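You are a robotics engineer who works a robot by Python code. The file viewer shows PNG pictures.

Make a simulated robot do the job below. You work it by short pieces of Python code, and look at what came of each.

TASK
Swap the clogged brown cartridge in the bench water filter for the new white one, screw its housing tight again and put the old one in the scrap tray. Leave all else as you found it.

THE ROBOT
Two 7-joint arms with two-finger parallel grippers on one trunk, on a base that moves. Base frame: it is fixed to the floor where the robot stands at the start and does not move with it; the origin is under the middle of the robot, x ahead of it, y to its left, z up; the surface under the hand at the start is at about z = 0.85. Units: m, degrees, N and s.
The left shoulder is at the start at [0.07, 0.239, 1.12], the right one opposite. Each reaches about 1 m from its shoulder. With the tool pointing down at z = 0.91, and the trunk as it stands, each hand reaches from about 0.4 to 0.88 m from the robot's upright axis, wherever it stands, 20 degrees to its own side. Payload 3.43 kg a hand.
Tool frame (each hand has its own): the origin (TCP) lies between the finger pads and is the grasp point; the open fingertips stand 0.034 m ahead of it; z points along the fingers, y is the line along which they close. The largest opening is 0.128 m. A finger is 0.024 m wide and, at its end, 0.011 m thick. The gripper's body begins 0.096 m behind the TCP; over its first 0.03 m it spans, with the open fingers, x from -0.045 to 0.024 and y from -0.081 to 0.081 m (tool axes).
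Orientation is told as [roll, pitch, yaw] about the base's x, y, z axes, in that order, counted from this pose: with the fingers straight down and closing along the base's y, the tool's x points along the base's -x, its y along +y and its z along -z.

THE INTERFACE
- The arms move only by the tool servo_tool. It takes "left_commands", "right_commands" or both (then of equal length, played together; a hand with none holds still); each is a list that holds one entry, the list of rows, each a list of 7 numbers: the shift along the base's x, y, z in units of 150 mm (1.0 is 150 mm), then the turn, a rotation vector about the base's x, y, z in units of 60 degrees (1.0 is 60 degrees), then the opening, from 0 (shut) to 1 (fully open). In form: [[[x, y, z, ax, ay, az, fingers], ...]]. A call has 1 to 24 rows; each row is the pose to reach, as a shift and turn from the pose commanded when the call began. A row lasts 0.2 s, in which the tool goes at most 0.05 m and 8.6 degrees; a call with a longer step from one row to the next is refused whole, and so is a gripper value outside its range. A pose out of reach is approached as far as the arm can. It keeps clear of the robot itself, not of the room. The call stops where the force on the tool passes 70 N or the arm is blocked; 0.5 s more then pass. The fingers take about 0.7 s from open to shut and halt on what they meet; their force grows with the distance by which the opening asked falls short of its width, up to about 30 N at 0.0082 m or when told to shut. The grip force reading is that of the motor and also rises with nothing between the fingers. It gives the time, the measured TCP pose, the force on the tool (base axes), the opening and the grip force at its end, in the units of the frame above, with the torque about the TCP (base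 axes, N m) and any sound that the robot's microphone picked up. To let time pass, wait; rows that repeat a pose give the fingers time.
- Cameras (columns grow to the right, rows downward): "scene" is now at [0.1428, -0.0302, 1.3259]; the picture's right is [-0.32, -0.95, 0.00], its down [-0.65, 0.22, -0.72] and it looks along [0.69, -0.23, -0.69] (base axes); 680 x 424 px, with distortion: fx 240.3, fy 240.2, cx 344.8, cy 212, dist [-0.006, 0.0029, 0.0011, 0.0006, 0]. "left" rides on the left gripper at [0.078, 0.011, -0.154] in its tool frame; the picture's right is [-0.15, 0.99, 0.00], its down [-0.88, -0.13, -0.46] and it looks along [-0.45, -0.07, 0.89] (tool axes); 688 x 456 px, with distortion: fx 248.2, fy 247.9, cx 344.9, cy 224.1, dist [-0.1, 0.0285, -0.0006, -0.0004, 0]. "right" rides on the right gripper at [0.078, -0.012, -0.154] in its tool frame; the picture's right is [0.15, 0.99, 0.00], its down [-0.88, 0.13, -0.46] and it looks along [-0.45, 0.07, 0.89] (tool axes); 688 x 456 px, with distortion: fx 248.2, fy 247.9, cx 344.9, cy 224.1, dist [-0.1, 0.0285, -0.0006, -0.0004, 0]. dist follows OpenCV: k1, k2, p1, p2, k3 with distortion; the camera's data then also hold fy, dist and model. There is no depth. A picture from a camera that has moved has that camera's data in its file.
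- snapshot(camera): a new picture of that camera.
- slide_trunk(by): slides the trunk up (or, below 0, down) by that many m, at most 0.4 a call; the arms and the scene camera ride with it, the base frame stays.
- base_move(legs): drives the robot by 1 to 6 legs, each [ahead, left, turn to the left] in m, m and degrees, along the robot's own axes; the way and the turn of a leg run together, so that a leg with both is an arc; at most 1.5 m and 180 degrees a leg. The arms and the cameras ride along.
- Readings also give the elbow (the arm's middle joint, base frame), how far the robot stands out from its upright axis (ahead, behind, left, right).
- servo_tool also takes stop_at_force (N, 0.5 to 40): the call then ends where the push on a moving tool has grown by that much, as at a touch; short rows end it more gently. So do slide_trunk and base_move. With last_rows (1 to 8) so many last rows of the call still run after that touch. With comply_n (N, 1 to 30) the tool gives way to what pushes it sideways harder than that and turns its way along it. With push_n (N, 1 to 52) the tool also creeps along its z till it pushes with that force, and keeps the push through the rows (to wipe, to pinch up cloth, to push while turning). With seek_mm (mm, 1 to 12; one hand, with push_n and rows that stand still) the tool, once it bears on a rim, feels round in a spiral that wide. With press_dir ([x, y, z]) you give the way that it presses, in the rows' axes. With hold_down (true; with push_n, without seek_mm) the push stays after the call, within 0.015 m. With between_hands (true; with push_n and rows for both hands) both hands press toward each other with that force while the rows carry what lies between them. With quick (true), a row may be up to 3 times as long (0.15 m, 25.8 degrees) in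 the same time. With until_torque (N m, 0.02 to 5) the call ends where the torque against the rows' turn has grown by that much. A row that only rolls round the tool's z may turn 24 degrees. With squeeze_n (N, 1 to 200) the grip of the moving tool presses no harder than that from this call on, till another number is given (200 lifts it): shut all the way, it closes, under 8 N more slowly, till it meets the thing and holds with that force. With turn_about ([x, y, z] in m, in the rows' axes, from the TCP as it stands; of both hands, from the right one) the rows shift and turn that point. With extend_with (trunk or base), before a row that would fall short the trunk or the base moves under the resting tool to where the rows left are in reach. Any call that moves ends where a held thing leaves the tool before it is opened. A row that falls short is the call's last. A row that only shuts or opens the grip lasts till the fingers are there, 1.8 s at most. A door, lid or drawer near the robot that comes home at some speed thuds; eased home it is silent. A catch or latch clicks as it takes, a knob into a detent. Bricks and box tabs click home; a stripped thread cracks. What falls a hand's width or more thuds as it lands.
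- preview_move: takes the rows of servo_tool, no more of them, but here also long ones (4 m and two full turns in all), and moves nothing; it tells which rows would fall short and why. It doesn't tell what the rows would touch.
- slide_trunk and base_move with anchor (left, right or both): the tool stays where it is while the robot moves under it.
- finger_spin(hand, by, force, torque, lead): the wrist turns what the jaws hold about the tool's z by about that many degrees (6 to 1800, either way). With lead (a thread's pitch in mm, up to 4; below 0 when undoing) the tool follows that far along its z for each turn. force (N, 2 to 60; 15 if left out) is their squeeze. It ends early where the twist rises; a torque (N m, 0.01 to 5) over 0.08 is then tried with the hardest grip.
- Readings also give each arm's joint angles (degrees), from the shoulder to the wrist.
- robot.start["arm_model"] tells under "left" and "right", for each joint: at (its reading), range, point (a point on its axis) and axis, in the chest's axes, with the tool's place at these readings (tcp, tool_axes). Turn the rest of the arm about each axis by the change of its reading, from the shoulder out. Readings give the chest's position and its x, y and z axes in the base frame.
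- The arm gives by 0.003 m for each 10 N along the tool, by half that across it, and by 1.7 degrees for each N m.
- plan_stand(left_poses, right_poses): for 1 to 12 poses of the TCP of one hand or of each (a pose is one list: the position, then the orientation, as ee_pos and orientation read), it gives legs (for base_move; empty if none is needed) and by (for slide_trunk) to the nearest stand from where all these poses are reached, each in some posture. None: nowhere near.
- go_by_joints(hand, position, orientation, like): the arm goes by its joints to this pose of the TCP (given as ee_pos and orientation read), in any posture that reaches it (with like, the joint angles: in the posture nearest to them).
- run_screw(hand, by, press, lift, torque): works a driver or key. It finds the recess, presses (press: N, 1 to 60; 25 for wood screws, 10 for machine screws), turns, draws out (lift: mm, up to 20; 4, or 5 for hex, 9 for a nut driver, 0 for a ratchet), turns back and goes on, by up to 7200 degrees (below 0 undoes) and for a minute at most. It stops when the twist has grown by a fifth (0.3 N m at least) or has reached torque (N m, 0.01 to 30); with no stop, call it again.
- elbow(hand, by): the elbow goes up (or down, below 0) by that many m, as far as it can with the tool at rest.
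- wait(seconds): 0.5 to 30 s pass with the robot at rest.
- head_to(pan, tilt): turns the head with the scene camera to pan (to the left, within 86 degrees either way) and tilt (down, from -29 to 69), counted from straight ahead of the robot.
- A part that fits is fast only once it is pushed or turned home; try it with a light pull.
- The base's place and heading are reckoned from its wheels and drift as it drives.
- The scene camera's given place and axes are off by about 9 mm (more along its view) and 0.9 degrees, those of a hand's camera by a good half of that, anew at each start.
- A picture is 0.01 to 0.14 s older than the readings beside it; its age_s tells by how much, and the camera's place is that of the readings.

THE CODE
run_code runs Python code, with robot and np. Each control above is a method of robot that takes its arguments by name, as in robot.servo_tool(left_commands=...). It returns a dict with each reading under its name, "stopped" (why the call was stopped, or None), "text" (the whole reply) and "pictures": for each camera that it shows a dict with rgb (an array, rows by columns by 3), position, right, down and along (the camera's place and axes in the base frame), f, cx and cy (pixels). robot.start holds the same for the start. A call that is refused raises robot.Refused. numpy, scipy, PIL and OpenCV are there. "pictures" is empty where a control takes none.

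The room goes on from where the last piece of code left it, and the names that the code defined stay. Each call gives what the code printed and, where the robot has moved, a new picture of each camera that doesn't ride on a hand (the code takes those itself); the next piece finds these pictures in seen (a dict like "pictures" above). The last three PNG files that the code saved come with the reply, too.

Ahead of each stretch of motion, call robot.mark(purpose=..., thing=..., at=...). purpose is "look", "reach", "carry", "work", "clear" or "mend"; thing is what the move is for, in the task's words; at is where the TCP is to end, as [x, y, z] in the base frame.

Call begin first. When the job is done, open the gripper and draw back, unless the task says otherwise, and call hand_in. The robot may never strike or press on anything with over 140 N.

Request:
begin()

```text
The code runs in /workdir/runs/start0.
clock: 0.0
left_ee_pos: [0.6586, 0.1569, 1.1051]
left_orientation: [0.0, 0.1, 0.0]
left_contact_force: [0.6, 0.1, 0.3]
left_torque: [0.01, 0.0, 0.0]
left_gripper_width: 0.1282
left_grip_force: 0.1
left_joint angles: [101.6, 25.8, -73.2, 80.0, -83.0, 113.0, -122.8]
left_elbow: [0.4593, 0.3947, 1.207]
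right_ee_pos: [0.5031, -0.3339, 1.1941]
right_orientation: [0.0, 0.2, 0.0]
right_contact_force: [0.4, -0.1, 0.6]
right_torque: [0.04, 0.03, 0.0]
right_gripper_width: 0.1279
right_grip_force: 0.0
right_joint angles: [122.9, 53.5, -85.1, 102.1, -62.3, 115.2, -124.2]
right_elbow: [0.3029, -0.5633, 1.2743]
trunk travel left (down, up): [-0.6, 0.34]
robot x, y, heading: [-0.0005, 0.0004, -0.1]
stands out: [0.714, 0.299, 0.48, 0.642]
chest position: [0.0041, -0.0005, 1.1187]
chest axes: [[1.0, 0.0, -0.0042], [0.0, 1.0, 0.0008], [0.0042, -0.0008, 1.0]]
head pan, tilt: [-18.4, 43.3]
at 0 s; pictures: scene
```

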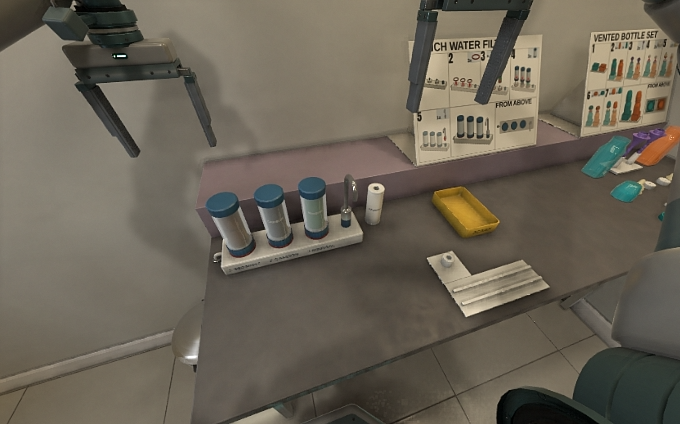

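```python
import cv2
from PIL import Image
print(robot.start.keys())
print(robot.start['arm_model'])
p=robot.start['pictures']['scene']
print({k:v for k,v in p.items() if k!='rgb'})
def save(img,name,box=None,s=1):
    if isinstance(img,dict): img=img['rgb']
    if box: img=img[box[1]:box[3],box[0]:box[2]]
    if s!=1: img=cv2.resize(img,None,fx=s,fy=s,interpolation=cv2.INTER_CUBIC)
    Image.fromarray(img).save(name)
save(p,'a.png',(190,150,410,290),5)
l=robot.snapshot(camera='left'); r=robot.snapshot(camera='right')
print(l.keys())
L=l['pictures']['left']; R=r['pictures']['right']
print({k:v for k,v in L.items() if k!='rgb'})
save(L,'b.png',None,2); save(R,'c.png',None,2)
```

```text
dict_keys(['stopped', 'text', 'clock', 'left_ee_pos', 'left_orientation', 'left_contact_force', 'left_torque', 'left_gripper_width', 'left_grip_force', 'left_joint angles', 'left_elbow', 'right_ee_pos', 'right_orientation', 'right_contact_force', 'right_torque', 'right_gripper_width', 'right_grip_force', 'right_joint angles', 'right_elbow', 'trunk travel left (down, up)', 'robot x, y, heading', 'stands out', 'chest position', 'chest axes', 'head pan, tilt', 'pictures', 'arm_model'])
{'left': {'at': [101.57, 25.8, -73.16, 80.03, -83.02, 113.05, -122.82], 'range': [[-66.0, 170.0], [-23.0, 147.0], [-147.0, 147.0], [2.0, 144.0], [-164.0, 164.0], [-115.0, 115.0], [-172.0, 172.0]], 'point': [[0.0653, 0.1642, 0.0005], [0.0653, 0.2403, 0.0004], [0.1785, 0.2963, 0.0241], [0.4542, 0.3987, 0.0913], [0.5339, 0.3343, 0.1378], [0.6474, 0.1574, 0.2284], [0.6478, 0.1573, 0.1734]], 'axis': [[0.0, -1.0, 0.0008], [-0.2047, 0.0008, 0.9788], [-0.8813, -0.4354, -0.184], [0.3193, -0.2615, -0.9108], [-0.4957, 0.7731, -0.3958], [0.8405, 0.5418, 0.0057], [-0.0073, 0.0009, 1.0]], 'slides': [False, False, False, False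, False, False, False], 'tcp': [0.6491, 0.1572, -0.0076], 'tool_axes': [[-1.0, 0.0002, -0.0073], [0.0002, 1.0, -0.0009], [0.0073, -0.0009, -1.0]]}, 'right': {'at': [122.94, 53.48, -85.11, 102.11, -62.28, 115.22, -124.18], 'range': [[-66.0, 170.0], [-23.0, 147.0], [-147.0, 147.0], [2.0, 144.0], [-164.0, 164.0], [-115.0, 115.0], [-172.0, 172.0]], 'point': [[0.0653, -0.1624, 0.0008], [0.0653, -0.2386, 0.0008], [0.1293, -0.3418, 0.0428], [0.299, -0.5633, 0.1573], [0.3736, -0.5043, 0.2174], [0.4892, -0.3329, 0.3157], [0.4896, -0.333, 0.2607]], 'axis': [[0.0, -1.0, 0.0008], [0.5473, -0.0007, -0.8369], [0.4981, -0.8034, 0.3264], [-0.6026, -0.0501, 0.7964], [0.5052, 0.7487, 0.4293], [-0.8272, 0.5619, -0.0066], [0.0074, -0.0008, -1.0]], 'slides': [False, False, False, False, False, False, False], 'tcp': [0.491, -0.3331, 0.0797], 'tool_axes': [[-1.0, 0.0002, -0.0074], [0.0002, 1.0, -0.0008], [0.0074, -0.0008, -1.0]]}}
{'position': array([ 0.1428, -0.0302,  1.3259]), 'right': array([-3.162e-01, -9.487e-01,  6.000e-04]), 'down': array([-0.6536,  0.2174, -0.7249]), 'along': array([ 0.6876, -0.2296, -0.6889]), 'f': 240.3, 'cx': 344.8, 'cy': 212.0, 'fy': 240.2, 'dist': array([-0.006 ,  0.0029,  0.0011,  0.0006,  0.    ]), 'model': 'radial', 'age_s': 0.044}
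dict_keys(['stopped', 'text', 'taken', 'pictures'])
{'position': array([0.5809, 0.1669, 1.26  ]), 'right': array([0.1452, 0.9894, 0.0012]), 'down': array([ 0.881 , -0.1298,  0.4549]), 'along': array([ 0.4503, -0.065 , -0.8905]), 'f': 248.2, 'cx': 344.9, 'cy': 224.1, 'fy': 247.9, 'dist': array([-0.1   ,  0.0285, -0.0006, -0.0004,  0.    ]), 'model': 'radial', 'age_s': 0.02}
at 0 s; pictures: a.png, b.png, c.png
```

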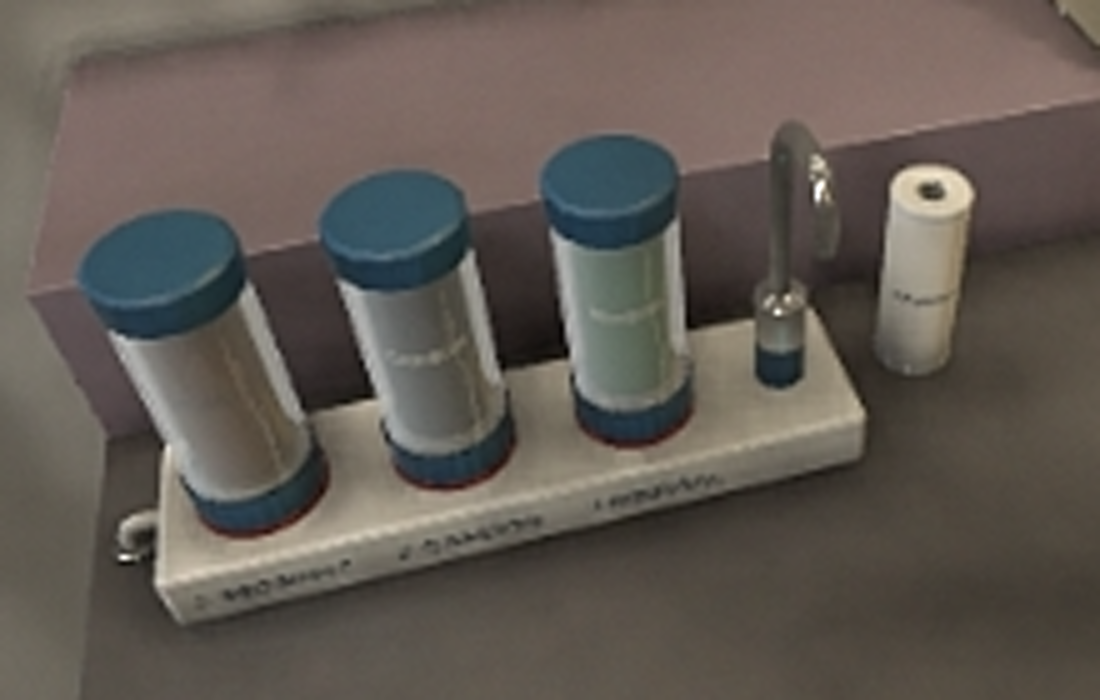

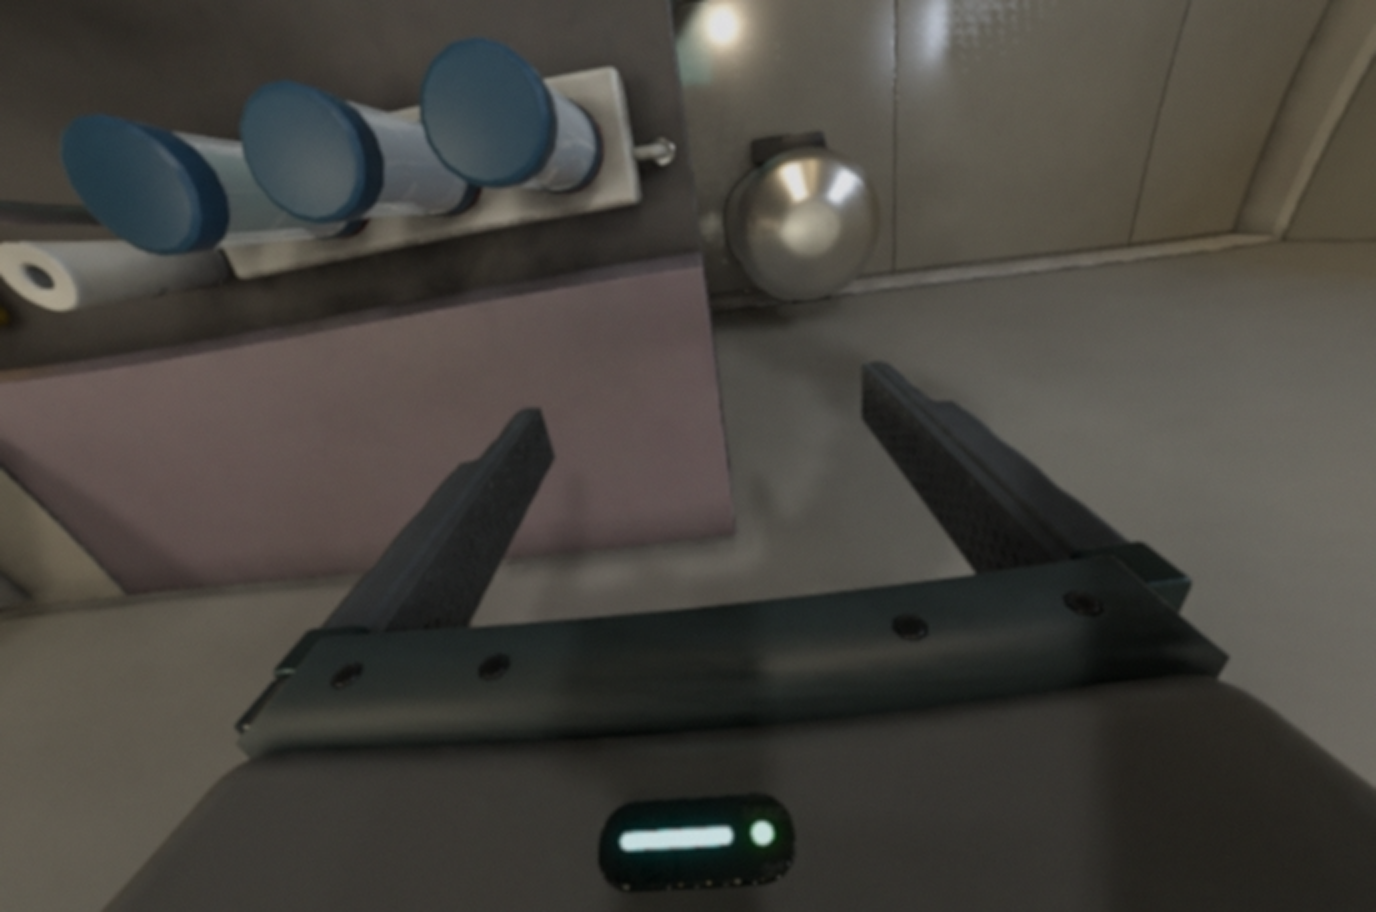

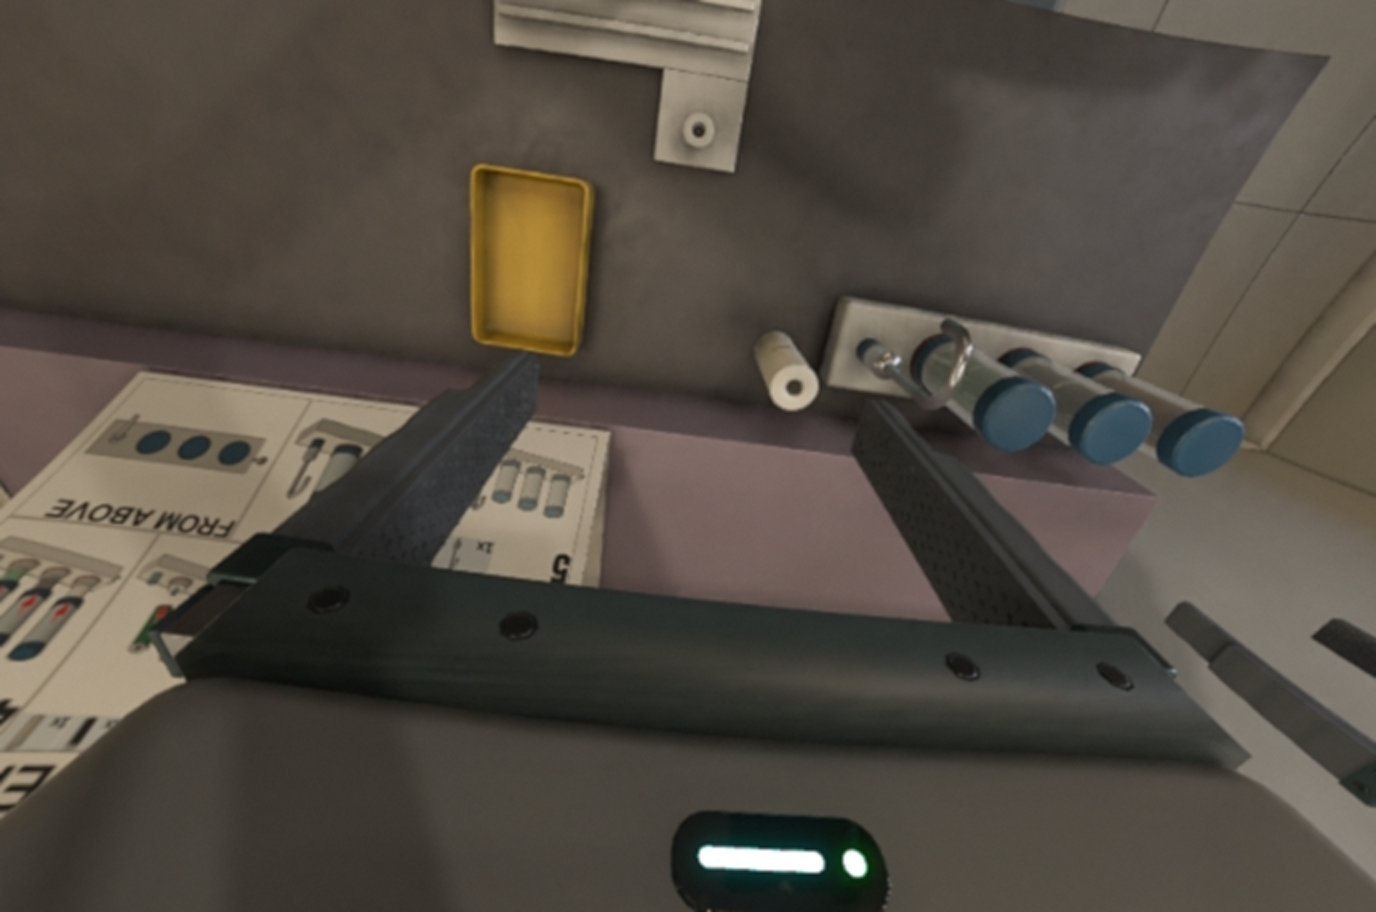

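```python
S0=p; L0=L; R0=R
save(p,'a.png',(400,25,550,170),7)
save(p,'b.png',(410,175,570,325),6)
save(R0,'c.png',(360,130,640,250),5)
```

```text
at 0 s; pictures: a.png, b.png, c.png
```

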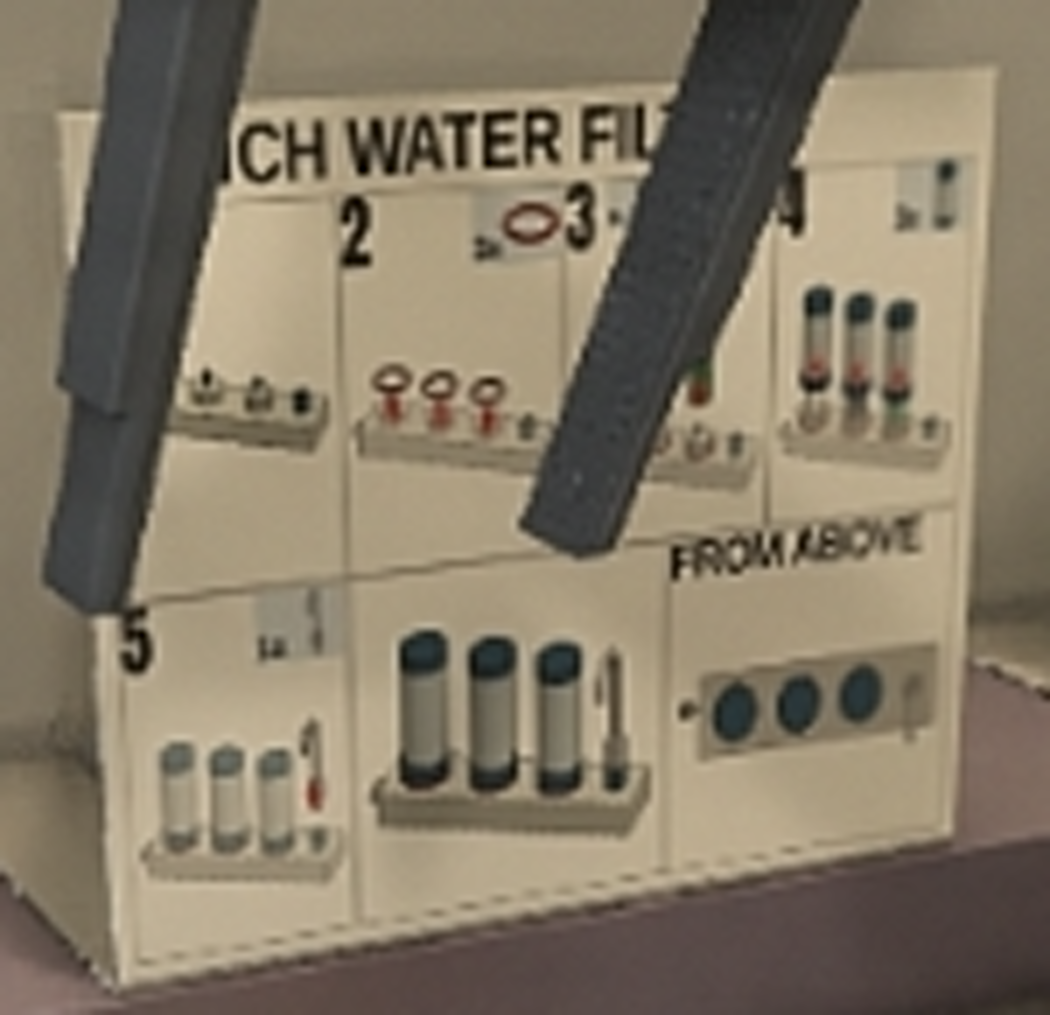

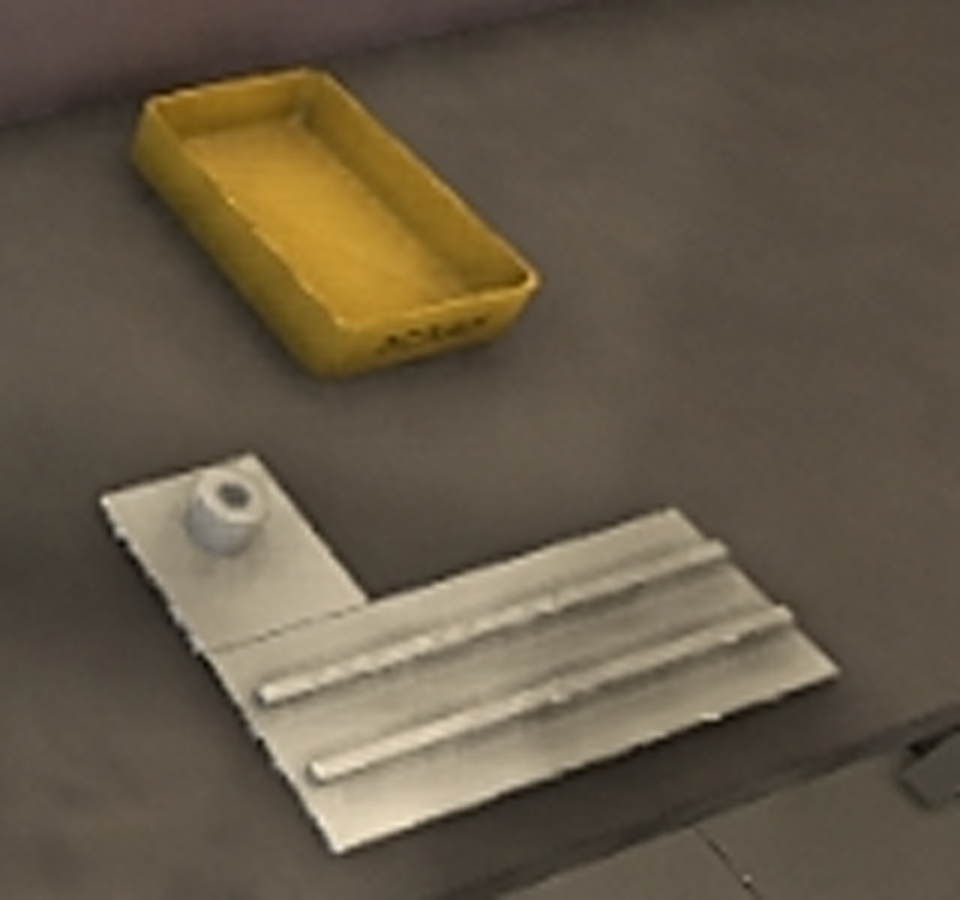

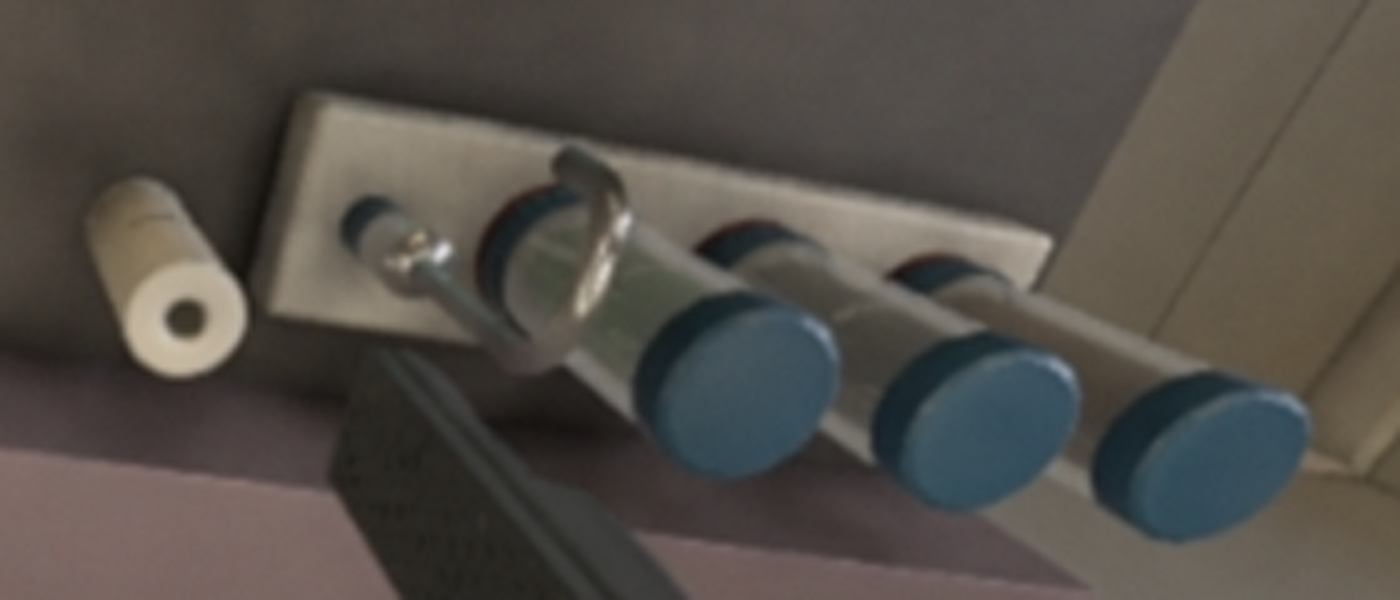

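```python
from scipy.spatial.transform import Rotation as Rot
from scipy.optimize import least_squares
def K(c): return np.array([[c['f'],0,c['cx']],[0,c['fy'],c['cy']],[0,0,1.]])
def RM(c):
    M=np.array([c['right'],c['down'],c['along']],float).T
    u,s,vt=np.linalg.svd(M); return u@vt
def ray(c,uv):
    n=cv2.undistortPointsIter(np.array([[uv]],float),K(c),np.array(c['dist'],float),None,None,(3,100,1e-9))[0,0]
    d=RM(c)@np.array([n[0],n[1],1]); return np.array(c['position'],float),d/np.linalg.norm(d)
def proj(c,P):
    P=np.atleast_2d(P); q=(P-c['position'])@RM(c)
    return cv2.projectPoints(q.astype(float),np.zeros(3),np.zeros(3),K(c),np.array(c['dist'],float))[0][:,0]
def onz(c,uv,z):
    o,d=ray(c,uv); return o+d*(z-o[2])/d[2]
def tri(*obs):
    A=np.zeros((3,3));b=np.zeros(3);rs=[]
    for c,uv in obs:
        o,d=ray(c,uv);M=np.eye(3)-np.outer(d,d);A+=M;b+=M@o;rs.append((o,M))
    P=np.linalg.solve(A,b); return P.round(4),[round(np.linalg.norm(M@(P-o))*1000,1) for o,M in rs]
def sz(x,y): return (190+(x+.5)/5-.5,150+(y+.5)/5-.5)
def rz(x,y): return (360+(x+.5)/5-.5,130+(y+.5)/5-.5)
def h2(x,y): return ((x+.5)/2-.5,(y+.5)/2-.5)
print('cap1',tri((S0,sz(160,259)),(L0,h2(480,112)),(R0,rz(1220,462))))
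print('cap2',tri((S0,sz(394,215)),(L0,h2(303,152)),(R0,rz(992,427))))
print('cap3',tri((S0,sz(610,176)),(L0,h2(131,184)),(R0,rz(752,392))))
print('new',tri((S0,sz(932,189)),(L0,h2(37,276)),(R0,rz(186,319))))
print('base corner FL',tri((S0,sz(157,585)),(L0,h2(614,67)),(R0,rz(1052,238))))
print('base corner FR',tri((S0,sz(866,413)),(R0,rz(325,97))))
print('base corner BR',tri((S0,sz(812,308)),(L0,h2(240,279)),(R0,rz(271,315))))
def tz(x,y): return (410+(x+.5)/6-.5,175+(y+.5)/6-.5)
print('tray',tri((S0,tz(342,328)),(R0,h2(593,182))),tri((S0,tz(538,280)),(R0,h2(473,165))),tri((S0,tz(147,102)),(R0,h2(577,355))),tri((S0,tz(316,68)),(R0,h2(472,345))))
print('rack',tri((S0,tz(103,497)),(R0,h2(735,171))),tri((S0,tz(252,455)),(R0,h2(655,160))),tri((S0,tz(674,508)),(R0,h2(494,43))))
```

```text
cap1 (array([0.5308, 0.0838, 1.0286]), [np.float64(6.8), np.float64(4.8), np.float64(7.2)])
cap2 (array([ 5.3080e-01, -2.0000e-04,  1.0268e+00]), [np.float64(8.0), np.float64(5.9), np.float64(6.3)])
cap3 (array([ 0.53  , -0.0853,  1.0266]), [np.float64(7.6), np.float64(6.0), np.float64(4.5)])
new (array([ 0.554 , -0.2421,  0.964 ]), [np.float64(8.3), np.float64(6.5), np.float64(4.1)])
base corner FL (array([0.4927, 0.1283, 0.8905]), [np.float64(6.6), np.float64(4.6), np.float64(8.7)])
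base corner FR (array([ 0.4833, -0.1914,  0.9028]), [np.float64(3.4), np.float64(3.4)])
base corner BR (array([ 0.5727, -0.1882,  0.8863]), [np.float64(7.6), np.float64(5.8), np.float64(4.6)])
tray (array([ 0.4195, -0.4268,  0.9017]), [np.float64(2.1), np.float64(2.1)]) (array([ 0.4189, -0.5267,  0.897 ]), [np.float64(1.7), np.float64(1.7)]) (array([ 0.565 , -0.4313,  0.9056]), [np.float64(3.1), np.float64(3.1)]) (array([ 0.5713, -0.5332,  0.8964]), [np.float64(3.7), np.float64(3.7)])
rack (array([ 0.3942, -0.3112,  0.8719]), [np.float64(0.7), np.float64(0.7)]) (array([ 0.3954, -0.3805,  0.868 ]), [np.float64(0.9), np.float64(0.9)]) (array([ 0.3253, -0.5216,  0.8637]), [np.float64(1.9), np.float64(1.9)])
at 0 s; pictures: none, as the robot has not moved
```

```python
def tool(r,h):
    P=np.array(r[h+'_ee_pos']); o=r[h+'_orientation']
    Rm=Rot.from_euler('xyz',o,degrees=True).as_matrix()@np.diag([-1,1,-1.])
    return P,Rm
def tips(r,h):
    P,Rm=tool(r,h); w=r[h+'_gripper_width']/2
    out={}
    for s in(-1,1):
        out[s]=np.array([P+Rm@np.array([x,s*(w+t),0.034]) for x,t in[(-.012,0),(.012,0),(.012,.011),(-.012,.011)]])
    return out
def crop(c,cen,half,s,polys=[],pts=[],grid=False):
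    x0,y0=int(cen[0]-half),int(cen[1]-half)
    im=cv2.copyMakeBorder(c['rgb'],200,200,200,200,cv2.BORDER_CONSTANT)[y0+200:y0+200+2*half,x0+200:x0+200+2*half]
    im=cv2.resize(im,None,fx=s,fy=s,interpolation=cv2.INTER_CUBIC).copy()
    f=lambda u:((np.array(u)-[x0,y0]+.5)*s-.5)
    for pl in polys: cv2.polylines(im,[np.round(f(pl)*16).astype(np.int32)],True,(255,0,0),1,cv2.LINE_AA,4)
    for q in pts: cv2.drawMarker(im,tuple(np.round(f(q)).astype(int)),(0,255,0),cv2.MARKER_CROSS,10,1)
    cv2.putText(im,f'{x0},{y0}',(2,14),0,.5,(255,255,0),1)
    return im
st=robot.start
tl,tr=tips(st,'left'),tips(st,'right')
def gam(im,g=.6): return (255*(im/255.)**g).astype(np.uint8)
row=[]
for T in(tl,tr):
    for s in(1,-1):
        u=proj(S0,T[s]); row.append(gam(crop(S0,u.mean(0),16,12,[u]))); print(u.round(1).tolist())
row2=[]
for c,T in((L0,tl),(R0,tr)):
    for s in(1,-1):
        u=proj(c,T[s]); row2.append(gam(crop(c,u.mean(0),24,8,[u]))); print(u.round(1).tolist())
Image.fromarray(np.vstack([np.hstack(row),np.hstack(row2)])).save('a.png')
u=proj(R0,tl[-1]);u2=proj(R0,tl[1])
Image.fromarray(gam(crop(R0,(630,325),60,8,[u,u2]))).save('b.png')
```

```text
[[143.2, 159.7], [139.9, 165.9], [133.4, 166.9], [136.9, 160.6]]
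[[211.6, 149.4], [210.8, 154.9], [216.5, 154.1], [217.1, 148.6]]
[[406.7, 113.3], [413.7, 118.4], [407.9, 119.3], [401.1, 114.0]]
[[466.7, 105.1], [475.4, 109.6], [480.4, 108.9], [471.5, 104.5]]
[[424.3, 207.3], [424.1, 179.8], [437.8, 178.1], [437.3, 205.6]]
[[275.0, 227.1], [267.3, 201.7], [254.7, 203.6], [263.0, 228.8]]
[[416.1, 228.9], [424.0, 203.6], [436.6, 205.4], [428.1, 230.5]]
[[266.9, 209.3], [267.1, 181.7], [253.3, 179.9], [253.8, 207.5]]
at 0 s; pictures: a.png, b.png
```

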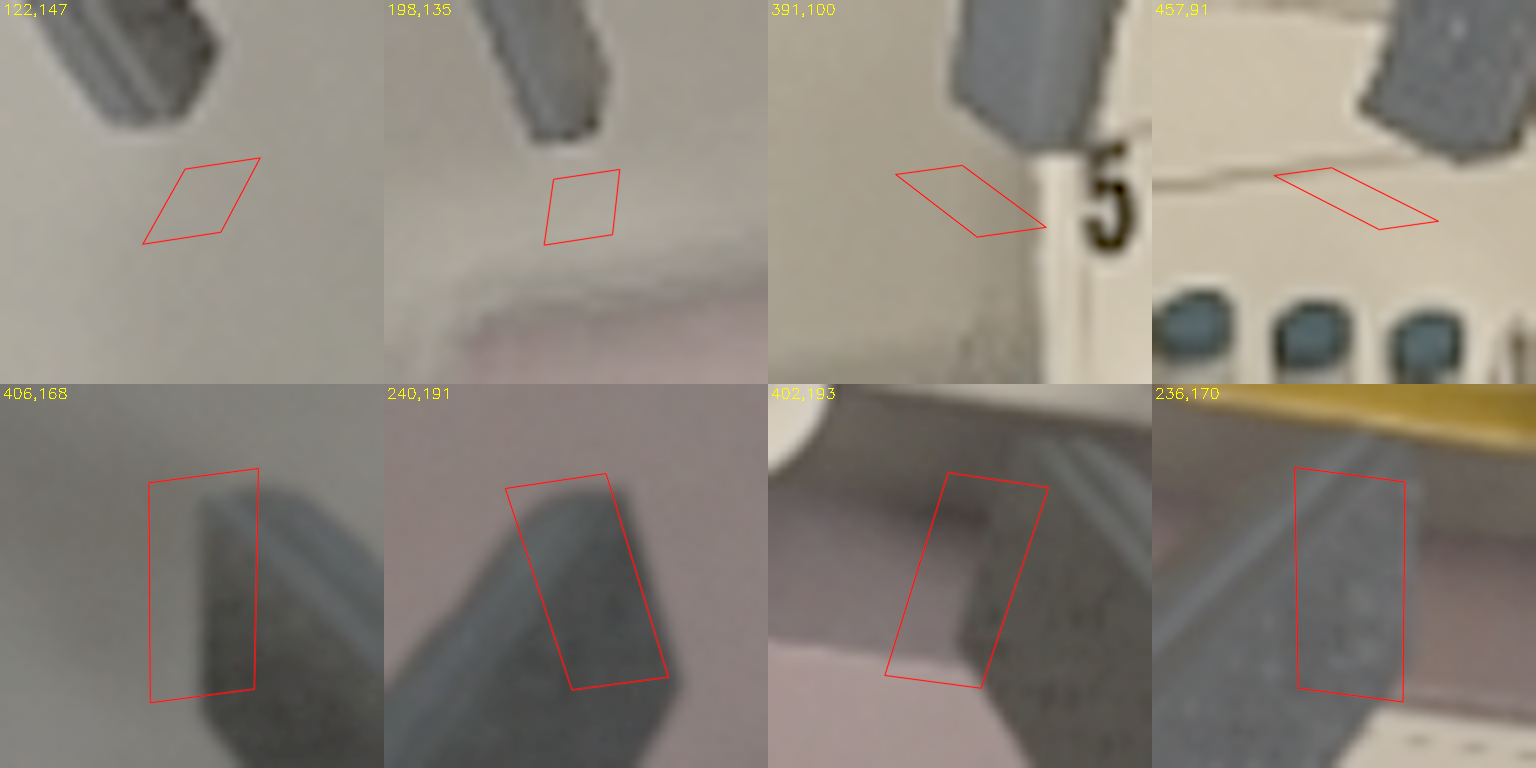

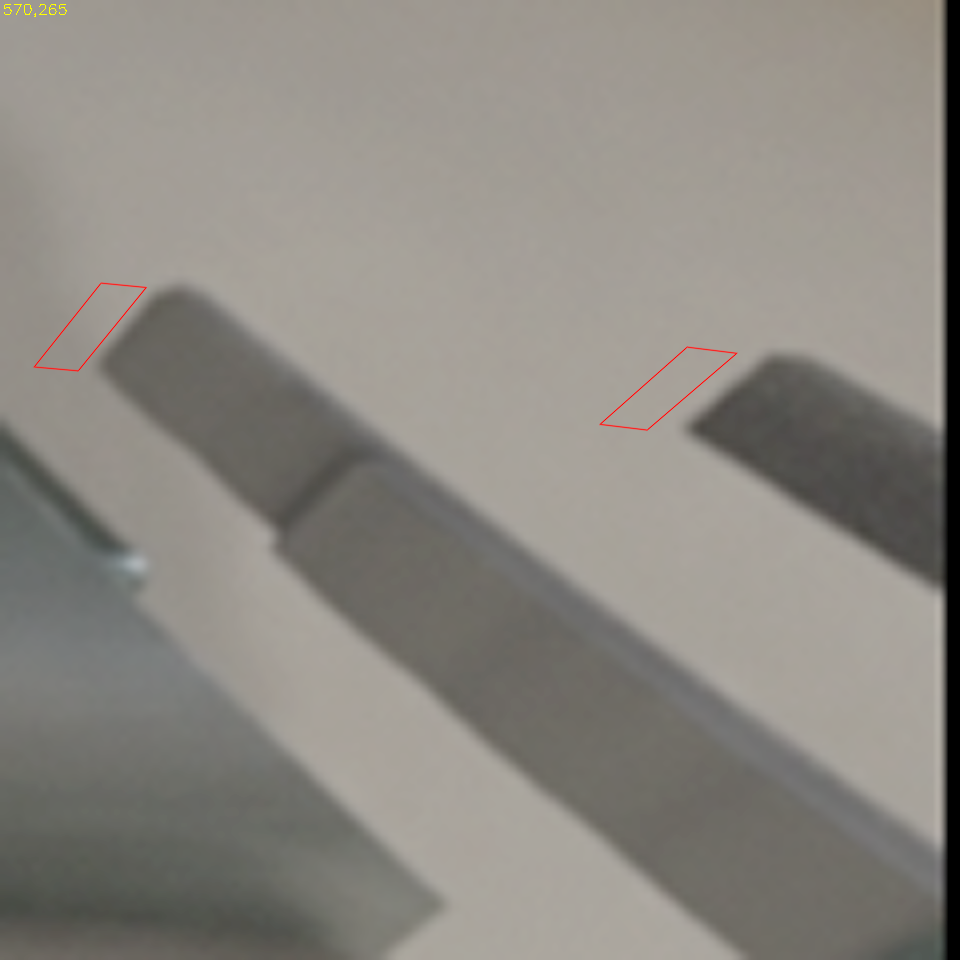

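```python
def cz(x0,y0,s): return lambda x,y:(x0+(x+.5)/s-.5,y0+(y+.5)/s-.5)
CAL={'scene':np.zeros(6),'left':np.zeros(6),'right':np.zeros(6)}
S0['name']='scene';L0['name']='left';R0['name']='right'
def fix(c,cal=None):
    d=(cal or CAL)[c['name']]; M=RM(c); M2=M@Rot.from_rotvec(d[3:]).as_matrix()
    o=dict(c); o['position']=np.array(c['position'])+M@d[:3]; o['right'],o['down'],o['along']=M2.T; return o
known=[]
f=cz(122,147,12); known+=[(S0,tl[1][0],f(221,48)),(S0,tl[1][1],f(183,121)),(S0,tl[1][2],f(110,130))]
f=cz(198,135,12); known+=[(S0,tl[-1][3],f(227,73)),(S0,tl[-1][2],f(216,135)),(S0,tl[-1][1],f(149,146))]
f=cz(391,100,12); known+=[(S0,tr[1][3],f(182,97)),(S0,tr[1][2],f(258,155)),(S0,tr[1][1],f(324,148))]
f=cz(457,91,12); known+=[(S0,tr[-1][0],f(205,108)),(S0,tr[-1][1],f(308,166)),(S0,tr[-1][2],f(370,156))]
f=cz(406,168,8); known+=[(L0,tl[1][0],f(202,331)),(L0,tl[1][1],f(199,113))]
f=cz(240,191,8); known+=[(L0,tl[-1][0],f(299,304)),(L0,tl[-1][1],f(240,100))]
f=cz(402,193,8); known+=[(R0,tr[1][0],f(187,261)),(R0,tr[1][1],f(250,54))]
f=cz(236,170,8); known+=[(R0,tr[-1][0],f(266,280)),(R0,tr[-1][1],f(270,56))]
f=cz(570,265,8); known+=[(R0,tl[-1][3],f(98,368)),(R0,tl[-1][2],f(165,284)),(R0,tl[1][0],f(685,430)),(R0,tl[1][1],f(770,352))]
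free={'cap1':[(S0,sz(160,259)),(L0,h2(480,112)),(R0,rz(1220,462))],
'cap2':[(S0,sz(394,215)),(L0,h2(303,152)),(R0,rz(992,427))],
'cap3':[(S0,sz(610,176)),(L0,h2(131,184)),(R0,rz(752,392))],
'new':[(S0,sz(932,189)),(L0,h2(37,276)),(R0,rz(186,319))],
'FL':[(S0,sz(157,585)),(L0,h2(614,67)),(R0,rz(1052,238))],
'BR':[(S0,sz(812,308)),(L0,h2(240,279)),(R0,rz(271,315))],
'FR':[(S0,sz(866,413)),(R0,rz(325,97))],
'shelf':[(S0,sz(29,296)),(L0,h2(702,264)),(R0,h2(1158,495))],
'rack1':[(S0,tz(103,497)),(R0,h2(735,171))],'rack2':[(S0,tz(252,455)),(R0,h2(655,160))],'rack3':[(S0,tz(674,508)),(R0,h2(494,43))],
'sock':[(S0,tz(231,495)),(R0,h2(699,131))],
't1':[(S0,tz(342,328)),(R0,h2(593,182))],'t2':[(S0,tz(538,280)),(R0,h2(473,165))],'t3':[(S0,tz(147,102)),(R0,h2(577,355))],'t4':[(S0,tz(316,68)),(R0,h2(472,345))]}
def BA(verbose=True):
    names=list(free); 
    x0=np.concatenate([CAL['scene'],CAL['left'],CAL['right']]+[tri(*[(fix(c),u) for c,u in free[n]])[0] for n in names])
    def res(x):
        cal={'scene':x[:6],'left':x[6:12],'right':x[12:18]}; r=[]; cache={}
        def F(c):
            if id(c) not in cache: cache[id(c)]=fix(c,cal)
            return cache[id(c)]
        for c,P,u in known: r+=list((proj(F(c),P)[0]-u)/1.0)
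        for i,n in enumerate(names):
            for c,u in free[n]: r+=list((proj(F(c),x[18+3*i:21+3*i])[0]-u)/(0.7 if n[0]!='t' else 1.5))
        r+=list(x[:6]/np.r_[.006,.006,.01,[.012]*3])+list(x[6:12]/np.r_[.004,.004,.006,[.008]*3])+list(x[12:18]/np.r_[.004,.004,.006,[.008]*3])
        return np.array(r)
    s=least_squares(res,x0,loss='soft_l1',x_scale=.01)
    x=s.x; CAL.update({'scene':x[:6],'left':x[6:12],'right':x[12:18]})
    PT={n:x[18+3*i:21+3*i] for i,n in enumerate(names)}
    if verbose:
        for k in CAL: print(k,(CAL[k][:3]*1000).round(1),np.degrees(CAL[k][3:]).round(2))
        print('known res',s.fun[:2*len(known)].round(1))
        for n in names: print(n,PT[n].round(4),[(proj(fix(c),PT[n])[0]-u).round(1).tolist() for c,u in free[n]])
    return PT
PT=BA()
```

```text
scene [ 2.1  6.  11.8] [-0.31 -0.38 -1.12]
left [-1.9 -0.4  4.4] [ 0.32 -0.39 -0.5 ]
right [-4.1  3.1  8.2] [ 0.07 -0.09  0.04]
known res [ 0.7 -0.3  0.3 -0.3 -0.3 -0.1 -0.1 -0.  -0.   0.2 -0.3  0.1 -0.3 -0.4
  0.3  0.   0.8 -0.1 -0.3  0.   0.2 -0.2  0.1  0.  -0.7  0.6 -0.  -0.2
  0.6 -0.1  0.3 -0.6 -0.8  0.5 -0.1 -0.2  0.3  0.6  0.2 -0.3 -0.3 -0.1
  0.  -0.4 -0.2 -0.1  0.9 -0.2]
cap1 [0.5322 0.0812 1.0184] [[0.1, -0.3], [0.1, -0.3], [-0.3, 0.2]]
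cap2 [ 0.5325 -0.0027  1.0178] [[-0.2, 0.4], [-0.1, 0.0], [-0.1, 0.2]]
cap3 [ 0.5319 -0.0878  1.019 ] [[0.0, 0.1], [-0.1, 0.3], [0.3, -0.5]]
new [ 0.5567 -0.2442  0.9581] [[0.1, 0.3], [-0.1, 0.1], [0.1, 0.0]]
FL [0.4929 0.1252 0.8797] [[0.1, 0.1], [0.0, -0.2], [-0.1, 0.4]]
BR [ 0.575  -0.1908  0.8805] [[-0.5, -0.6], [0.1, -0.2], [-0.3, -0.2]]
FR [ 0.4899 -0.193   0.8855] [[1.1, 0.5], [0.3, 0.6]]
shelf [0.6159 0.1642 0.9442] [[0.1, 0.8], [-0.1, 0.3], [0.4, 0.1]]
rack1 [ 0.4004 -0.3142  0.8578] [[-0.5, -0.2], [-0.2, -0.3]]
rack2 [ 0.402  -0.3842  0.8547] [[-0.1, -0.0], [-0.1, -0.1]]
rack3 [ 0.3324 -0.5249  0.8552] [[-0.1, -0.0], [-0.0, -0.0]]
sock [ 0.3767 -0.3496  0.8758] [[-0.0, -0.0], [-0.0, -0.0]]
t1 [ 0.4271 -0.4307  0.8884] [[-0.4, -0.1], [-0.2, -0.2]]
t2 [ 0.4267 -0.531   0.8856] [[0.5, 0.1], [0.2, 0.2]]
t3 [ 0.5772 -0.4361  0.8871] [[-0.7, -0.3], [-0.3, -0.4]]
t4 [ 0.5837 -0.5395  0.8792] [[-0.4, -0.1], [-0.2, -0.2]]
at 0 s; pictures: none, as the robot has not moved
```

```python
def circ(cx,cy,z,r,n=48):
    a=np.linspace(0,2*np.pi,n,endpoint=False); return np.c_[cx+r*np.cos(a),cy+r*np.sin(a),np.full(n,z)]
H=PT['cap1']; N=PT['new']
mods=[circ(H[0],H[1],1.018,.029),circ(H[0],H[1],1.0,.029),circ(H[0],H[1],.881,.029),circ(H[0],H[1],.897,.029),circ(N[0],N[1],N[2],.0175),circ(N[0],N[1],.85,.0175)]
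def ov(c,P,half,s,mods=mods,g=.7):
    F=fix(c); return gam(crop(F,proj(F,P)[0],half,s,[proj(F,m) for m in mods]),g)
Image.fromarray(np.hstack([ov(S0,[H[0],H[1],.95],45,8),ov(L0,[H[0],H[1],.98],60,6)])).save('a.png')
Image.fromarray(np.hstack([ov(S0,[N[0],N[1],.9],30,12),ov(R0,[N[0],N[1],.91],30,12)])).save('b.png')
```

```text
at 0 s; pictures: a.png, b.png
```

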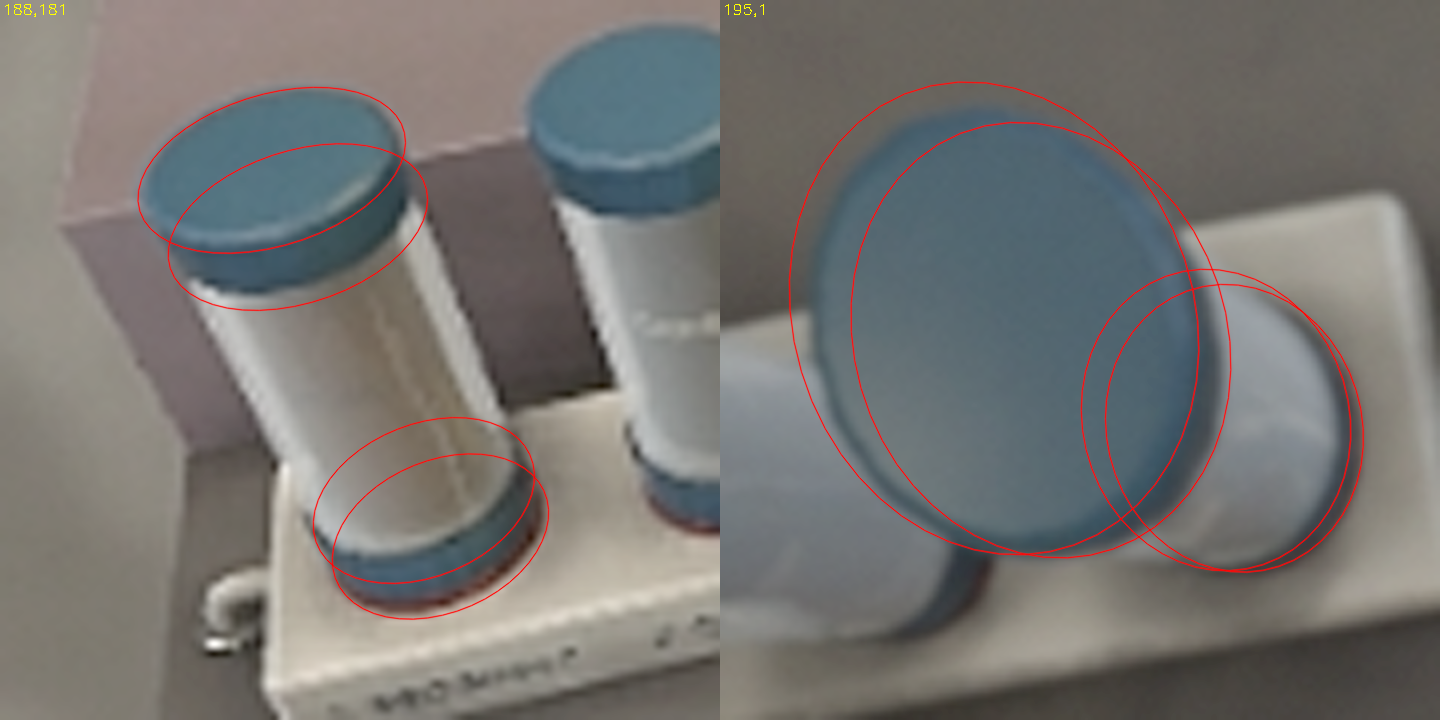

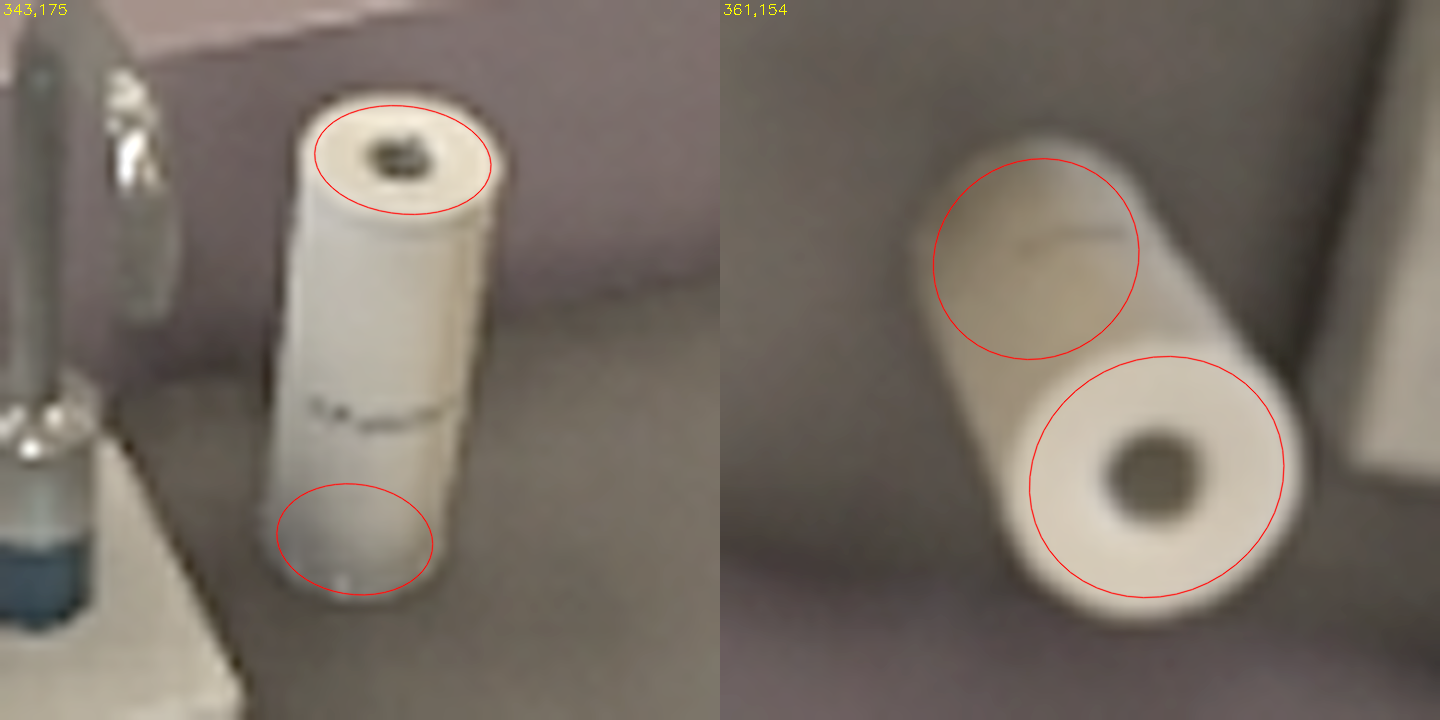

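```python
D=np.diag([-1,1,-1.])
def E(r,p_,y): return Rot.from_euler('xyz',[r,p_,y],degrees=True)
state=robot.start
CMD={h:[np.array(state[h+'_ee_pos']),E(*state[h+'_orientation']),1.0] for h in('left','right')}
def row(h,P,Rr,g):
    P0,R0_,_=CMD[h]
    return [float(v) for v in np.r_[(np.array(P)-P0)/.15,(Rr*R0_.inv()).as_rotvec(degrees=True)/60,g]]
def prev(h,poses):
    r=robot.preview_move(**{h+'_commands':[[row(h,P,Rr,1) for P,Rr in poses]]}); print(r['text']); return r
prev('left',[((.532,.081,1.075),E(0,0,45)),((.532,.081,1.012),E(0,0,45)),((.532,.081,1.16),E(0,0,45)),((.532,.3,1.16),E(0,0,45))])
prev('left',[((.532,.081,1.075),E(0,0,90)),((.532,.081,1.012),E(0,0,90)),((.532,.081,1.16),E(0,0,90)),((.532,.3,1.16),E(0,0,90))])
prev('right',[((.42,-.15,1.15),E(0,-30,0)),((.46,-.1,1.10),E(0,-45,0)),((.46,-.3,1.10),E(0,-45,0)*E(0,0,-90)),((.46,-.48,.9),E(0,-45,0)*E(0,0,-175))])
```

```text
every row is in reach
every row is in reach
right hand would fall short: row 2, 3, 4 (row 2: joint 4 at its end (1 is at the shoulder); short by 0.03 m and 6.0 degrees; another posture of the arm reaches the last pose; with extend_with the robot looks for a place from which the rows are in reach)
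at 0 s; pictures: scene
```

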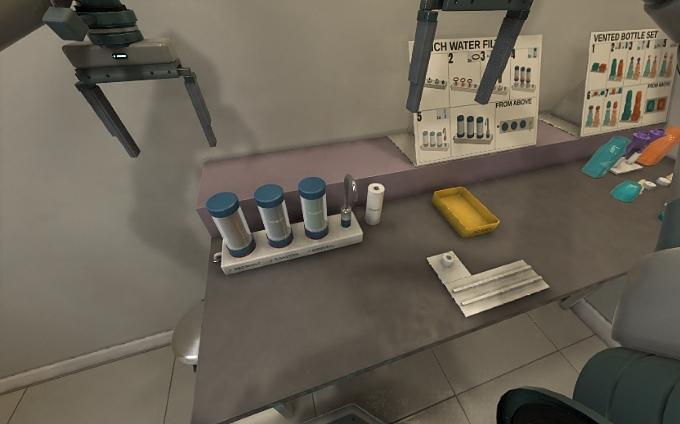

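```python
from scipy.spatial.transform import Slerp
from scipy.interpolate import PchipInterpolator
def plan(h,wps,vmax=.04,wmax=8.0,n=None,ease=True):
    """wps: list of (P,Rot,g); a smooth path through them, as absolute poses"""
    P0,Ra,g0=CMD[h]
    Ps=np.array([P0]+[np.array(w[0],float) for w in wps]); Rs=Rot.concatenate([Ra]+[w[1] for w in wps]); gs=np.array([g0]+[w[2] for w in wps],float)
    cost=[max(np.linalg.norm(Ps[i+1]-Ps[i])/vmax,np.degrees((Rs[i+1]*Rs[i].inv()).magnitude())/wmax,1e-3) for i in range(len(wps))]
    t=np.r_[0,np.cumsum(cost)]; T=t[-1]
    fP=PchipInterpolator(t,Ps) if len(wps)>1 else (lambda u:Ps[0]+np.outer(u/T,Ps[1]-Ps[0]))
    sl=Slerp(t,Rs)
    m=n or int(np.ceil(T))+(2 if ease else 0)
    while True:
        w=np.ones(m)
        if ease and m>=4: w[0]=.5;w[-1]=.3;w[-2]=.7
        u=np.clip(np.cumsum(w)/w.sum()*T,0,T)
        PP=fP(u);RR=sl(u);GG=np.interp(u,t,gs)
        dp=np.linalg.norm(np.diff(np.vstack([P0,PP]),axis=0),axis=1).max()
        al=Rot.concatenate([Ra,RR]); da=np.degrees((al[1:]*al[:-1].inv()).magnitude()).max()
        if dp<=.049 and da<=8.5: break
        m+=1
    return [(PP[i],RR[i],float(GG[i])) for i in range(m)]
def brief(r,hs=('left','right')):
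    print('t',r['clock'],'stopped:',r['stopped'])
    for h in hs: print(h,r[h+'_ee_pos'],r[h+'_orientation'],'F',r[h+'_contact_force'],'T',r[h+'_torque'],'w',r[h+'_gripper_width'],'g',r[h+'_grip_force'],'q',r[h+'_joint angles'])
def sync(h,r,g=None):
    CMD[h]=[np.array(r[h+'_ee_pos']),E(*r[h+'_orientation']),CMD[h][2] if g is None else g]
def run(paths,full=False,**kw):
    global state
    n=max(len(v) for v in paths.values())
    paths={h:list(v)+[v[-1]]*(n-len(v)) for h,v in paths.items()}
    for i in range(0,n,24):
        cmd={h+'_commands':[[row(h,*q) for q in v[i:i+24]]] for h,v in paths.items()}
        r=robot.servo_tool(**cmd,**kw); state=r
        for h,v in paths.items():
            q=v[i:i+24][-1]; CMD[h]=[np.array(q[0]),q[1],q[2]]
            if r['stopped'] or kw.get('push_n') or kw.get('comply_n'): sync(h,r)
        if r['stopped']: break
    if full: print(r['text'])
    else: brief(r,list(paths))
    return r
def snap(n):
    c=robot.snapshot(camera=n)['pictures'][n]; c['name']=n; return c
W=lambda w:w/.128
robot.mark(purpose='reach',thing='housing of the brown cartridge',at=[.532,.0812,1.012])
r=run({'left':plan('left',[((.532,.0812,1.072),E(0,0,45),W(.082))])},full=True)
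L1=snap('left');S1=snap('scene')
mods=[circ(H[0],H[1],1.0175,.027),circ(H[0],H[1],1.002,.027),circ(*PT['cap2'],.027),circ(*PT['cap3'],.027)]
F=fix(L1);T=tips(r,'left')
Image.fromarray(gam(crop(F,(344,200),200,3,[proj(F,m) for m in mods+[T[1],T[-1]]]),.7)).save('a.png')
```

```text
clock: 3.4
left_ee_pos: [0.5312, 0.0813, 1.0747]
left_orientation: [0.2, -0.2, 45.0]
left_contact_force: [0.6, 0.1, -0.1]
left_torque: [-0.04, 0.0, -0.01]
left_gripper_width: 0.0817
left_grip_force: 0.2
left_joint angles: [111.9, 27.1, -88.9, 105.9, -68.5, 95.2, -55.1]
left_elbow: [0.4371, 0.4069, 1.269]
right_ee_pos: [0.5034, -0.3338, 1.194]
right_orientation: [0.1, 0.2, 0.0]
right_contact_force: [0.3, -0.7, 0.5]
right_torque: [0.03, -0.01, -0.02]
right_gripper_width: 0.1279
right_grip_force: 0.0
right_joint angles: [122.8, 53.5, -85.2, 102.2, -62.4, 115.1, -124.2]
right_elbow: [0.3043, -0.5654, 1.2745]
left joints allow a turn about the tool's z of: [120.0, -260.0]
trunk travel left (down, up): [-0.6, 0.34]
robot x, y, heading: [-0.0005, 0.0004, -0.1]
stands out: [0.594, 0.299, 0.468, 0.642]
chest position: [0.0043, -0.0015, 1.1221]
chest axes: [[1.0, 0.0, -0.0039], [0.0, 1.0, 0.0009], [0.0039, -0.0009, 1.0]]
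head pan, tilt: [-18.4, 43.3]
at 3 s; pictures: scene, a.png
```

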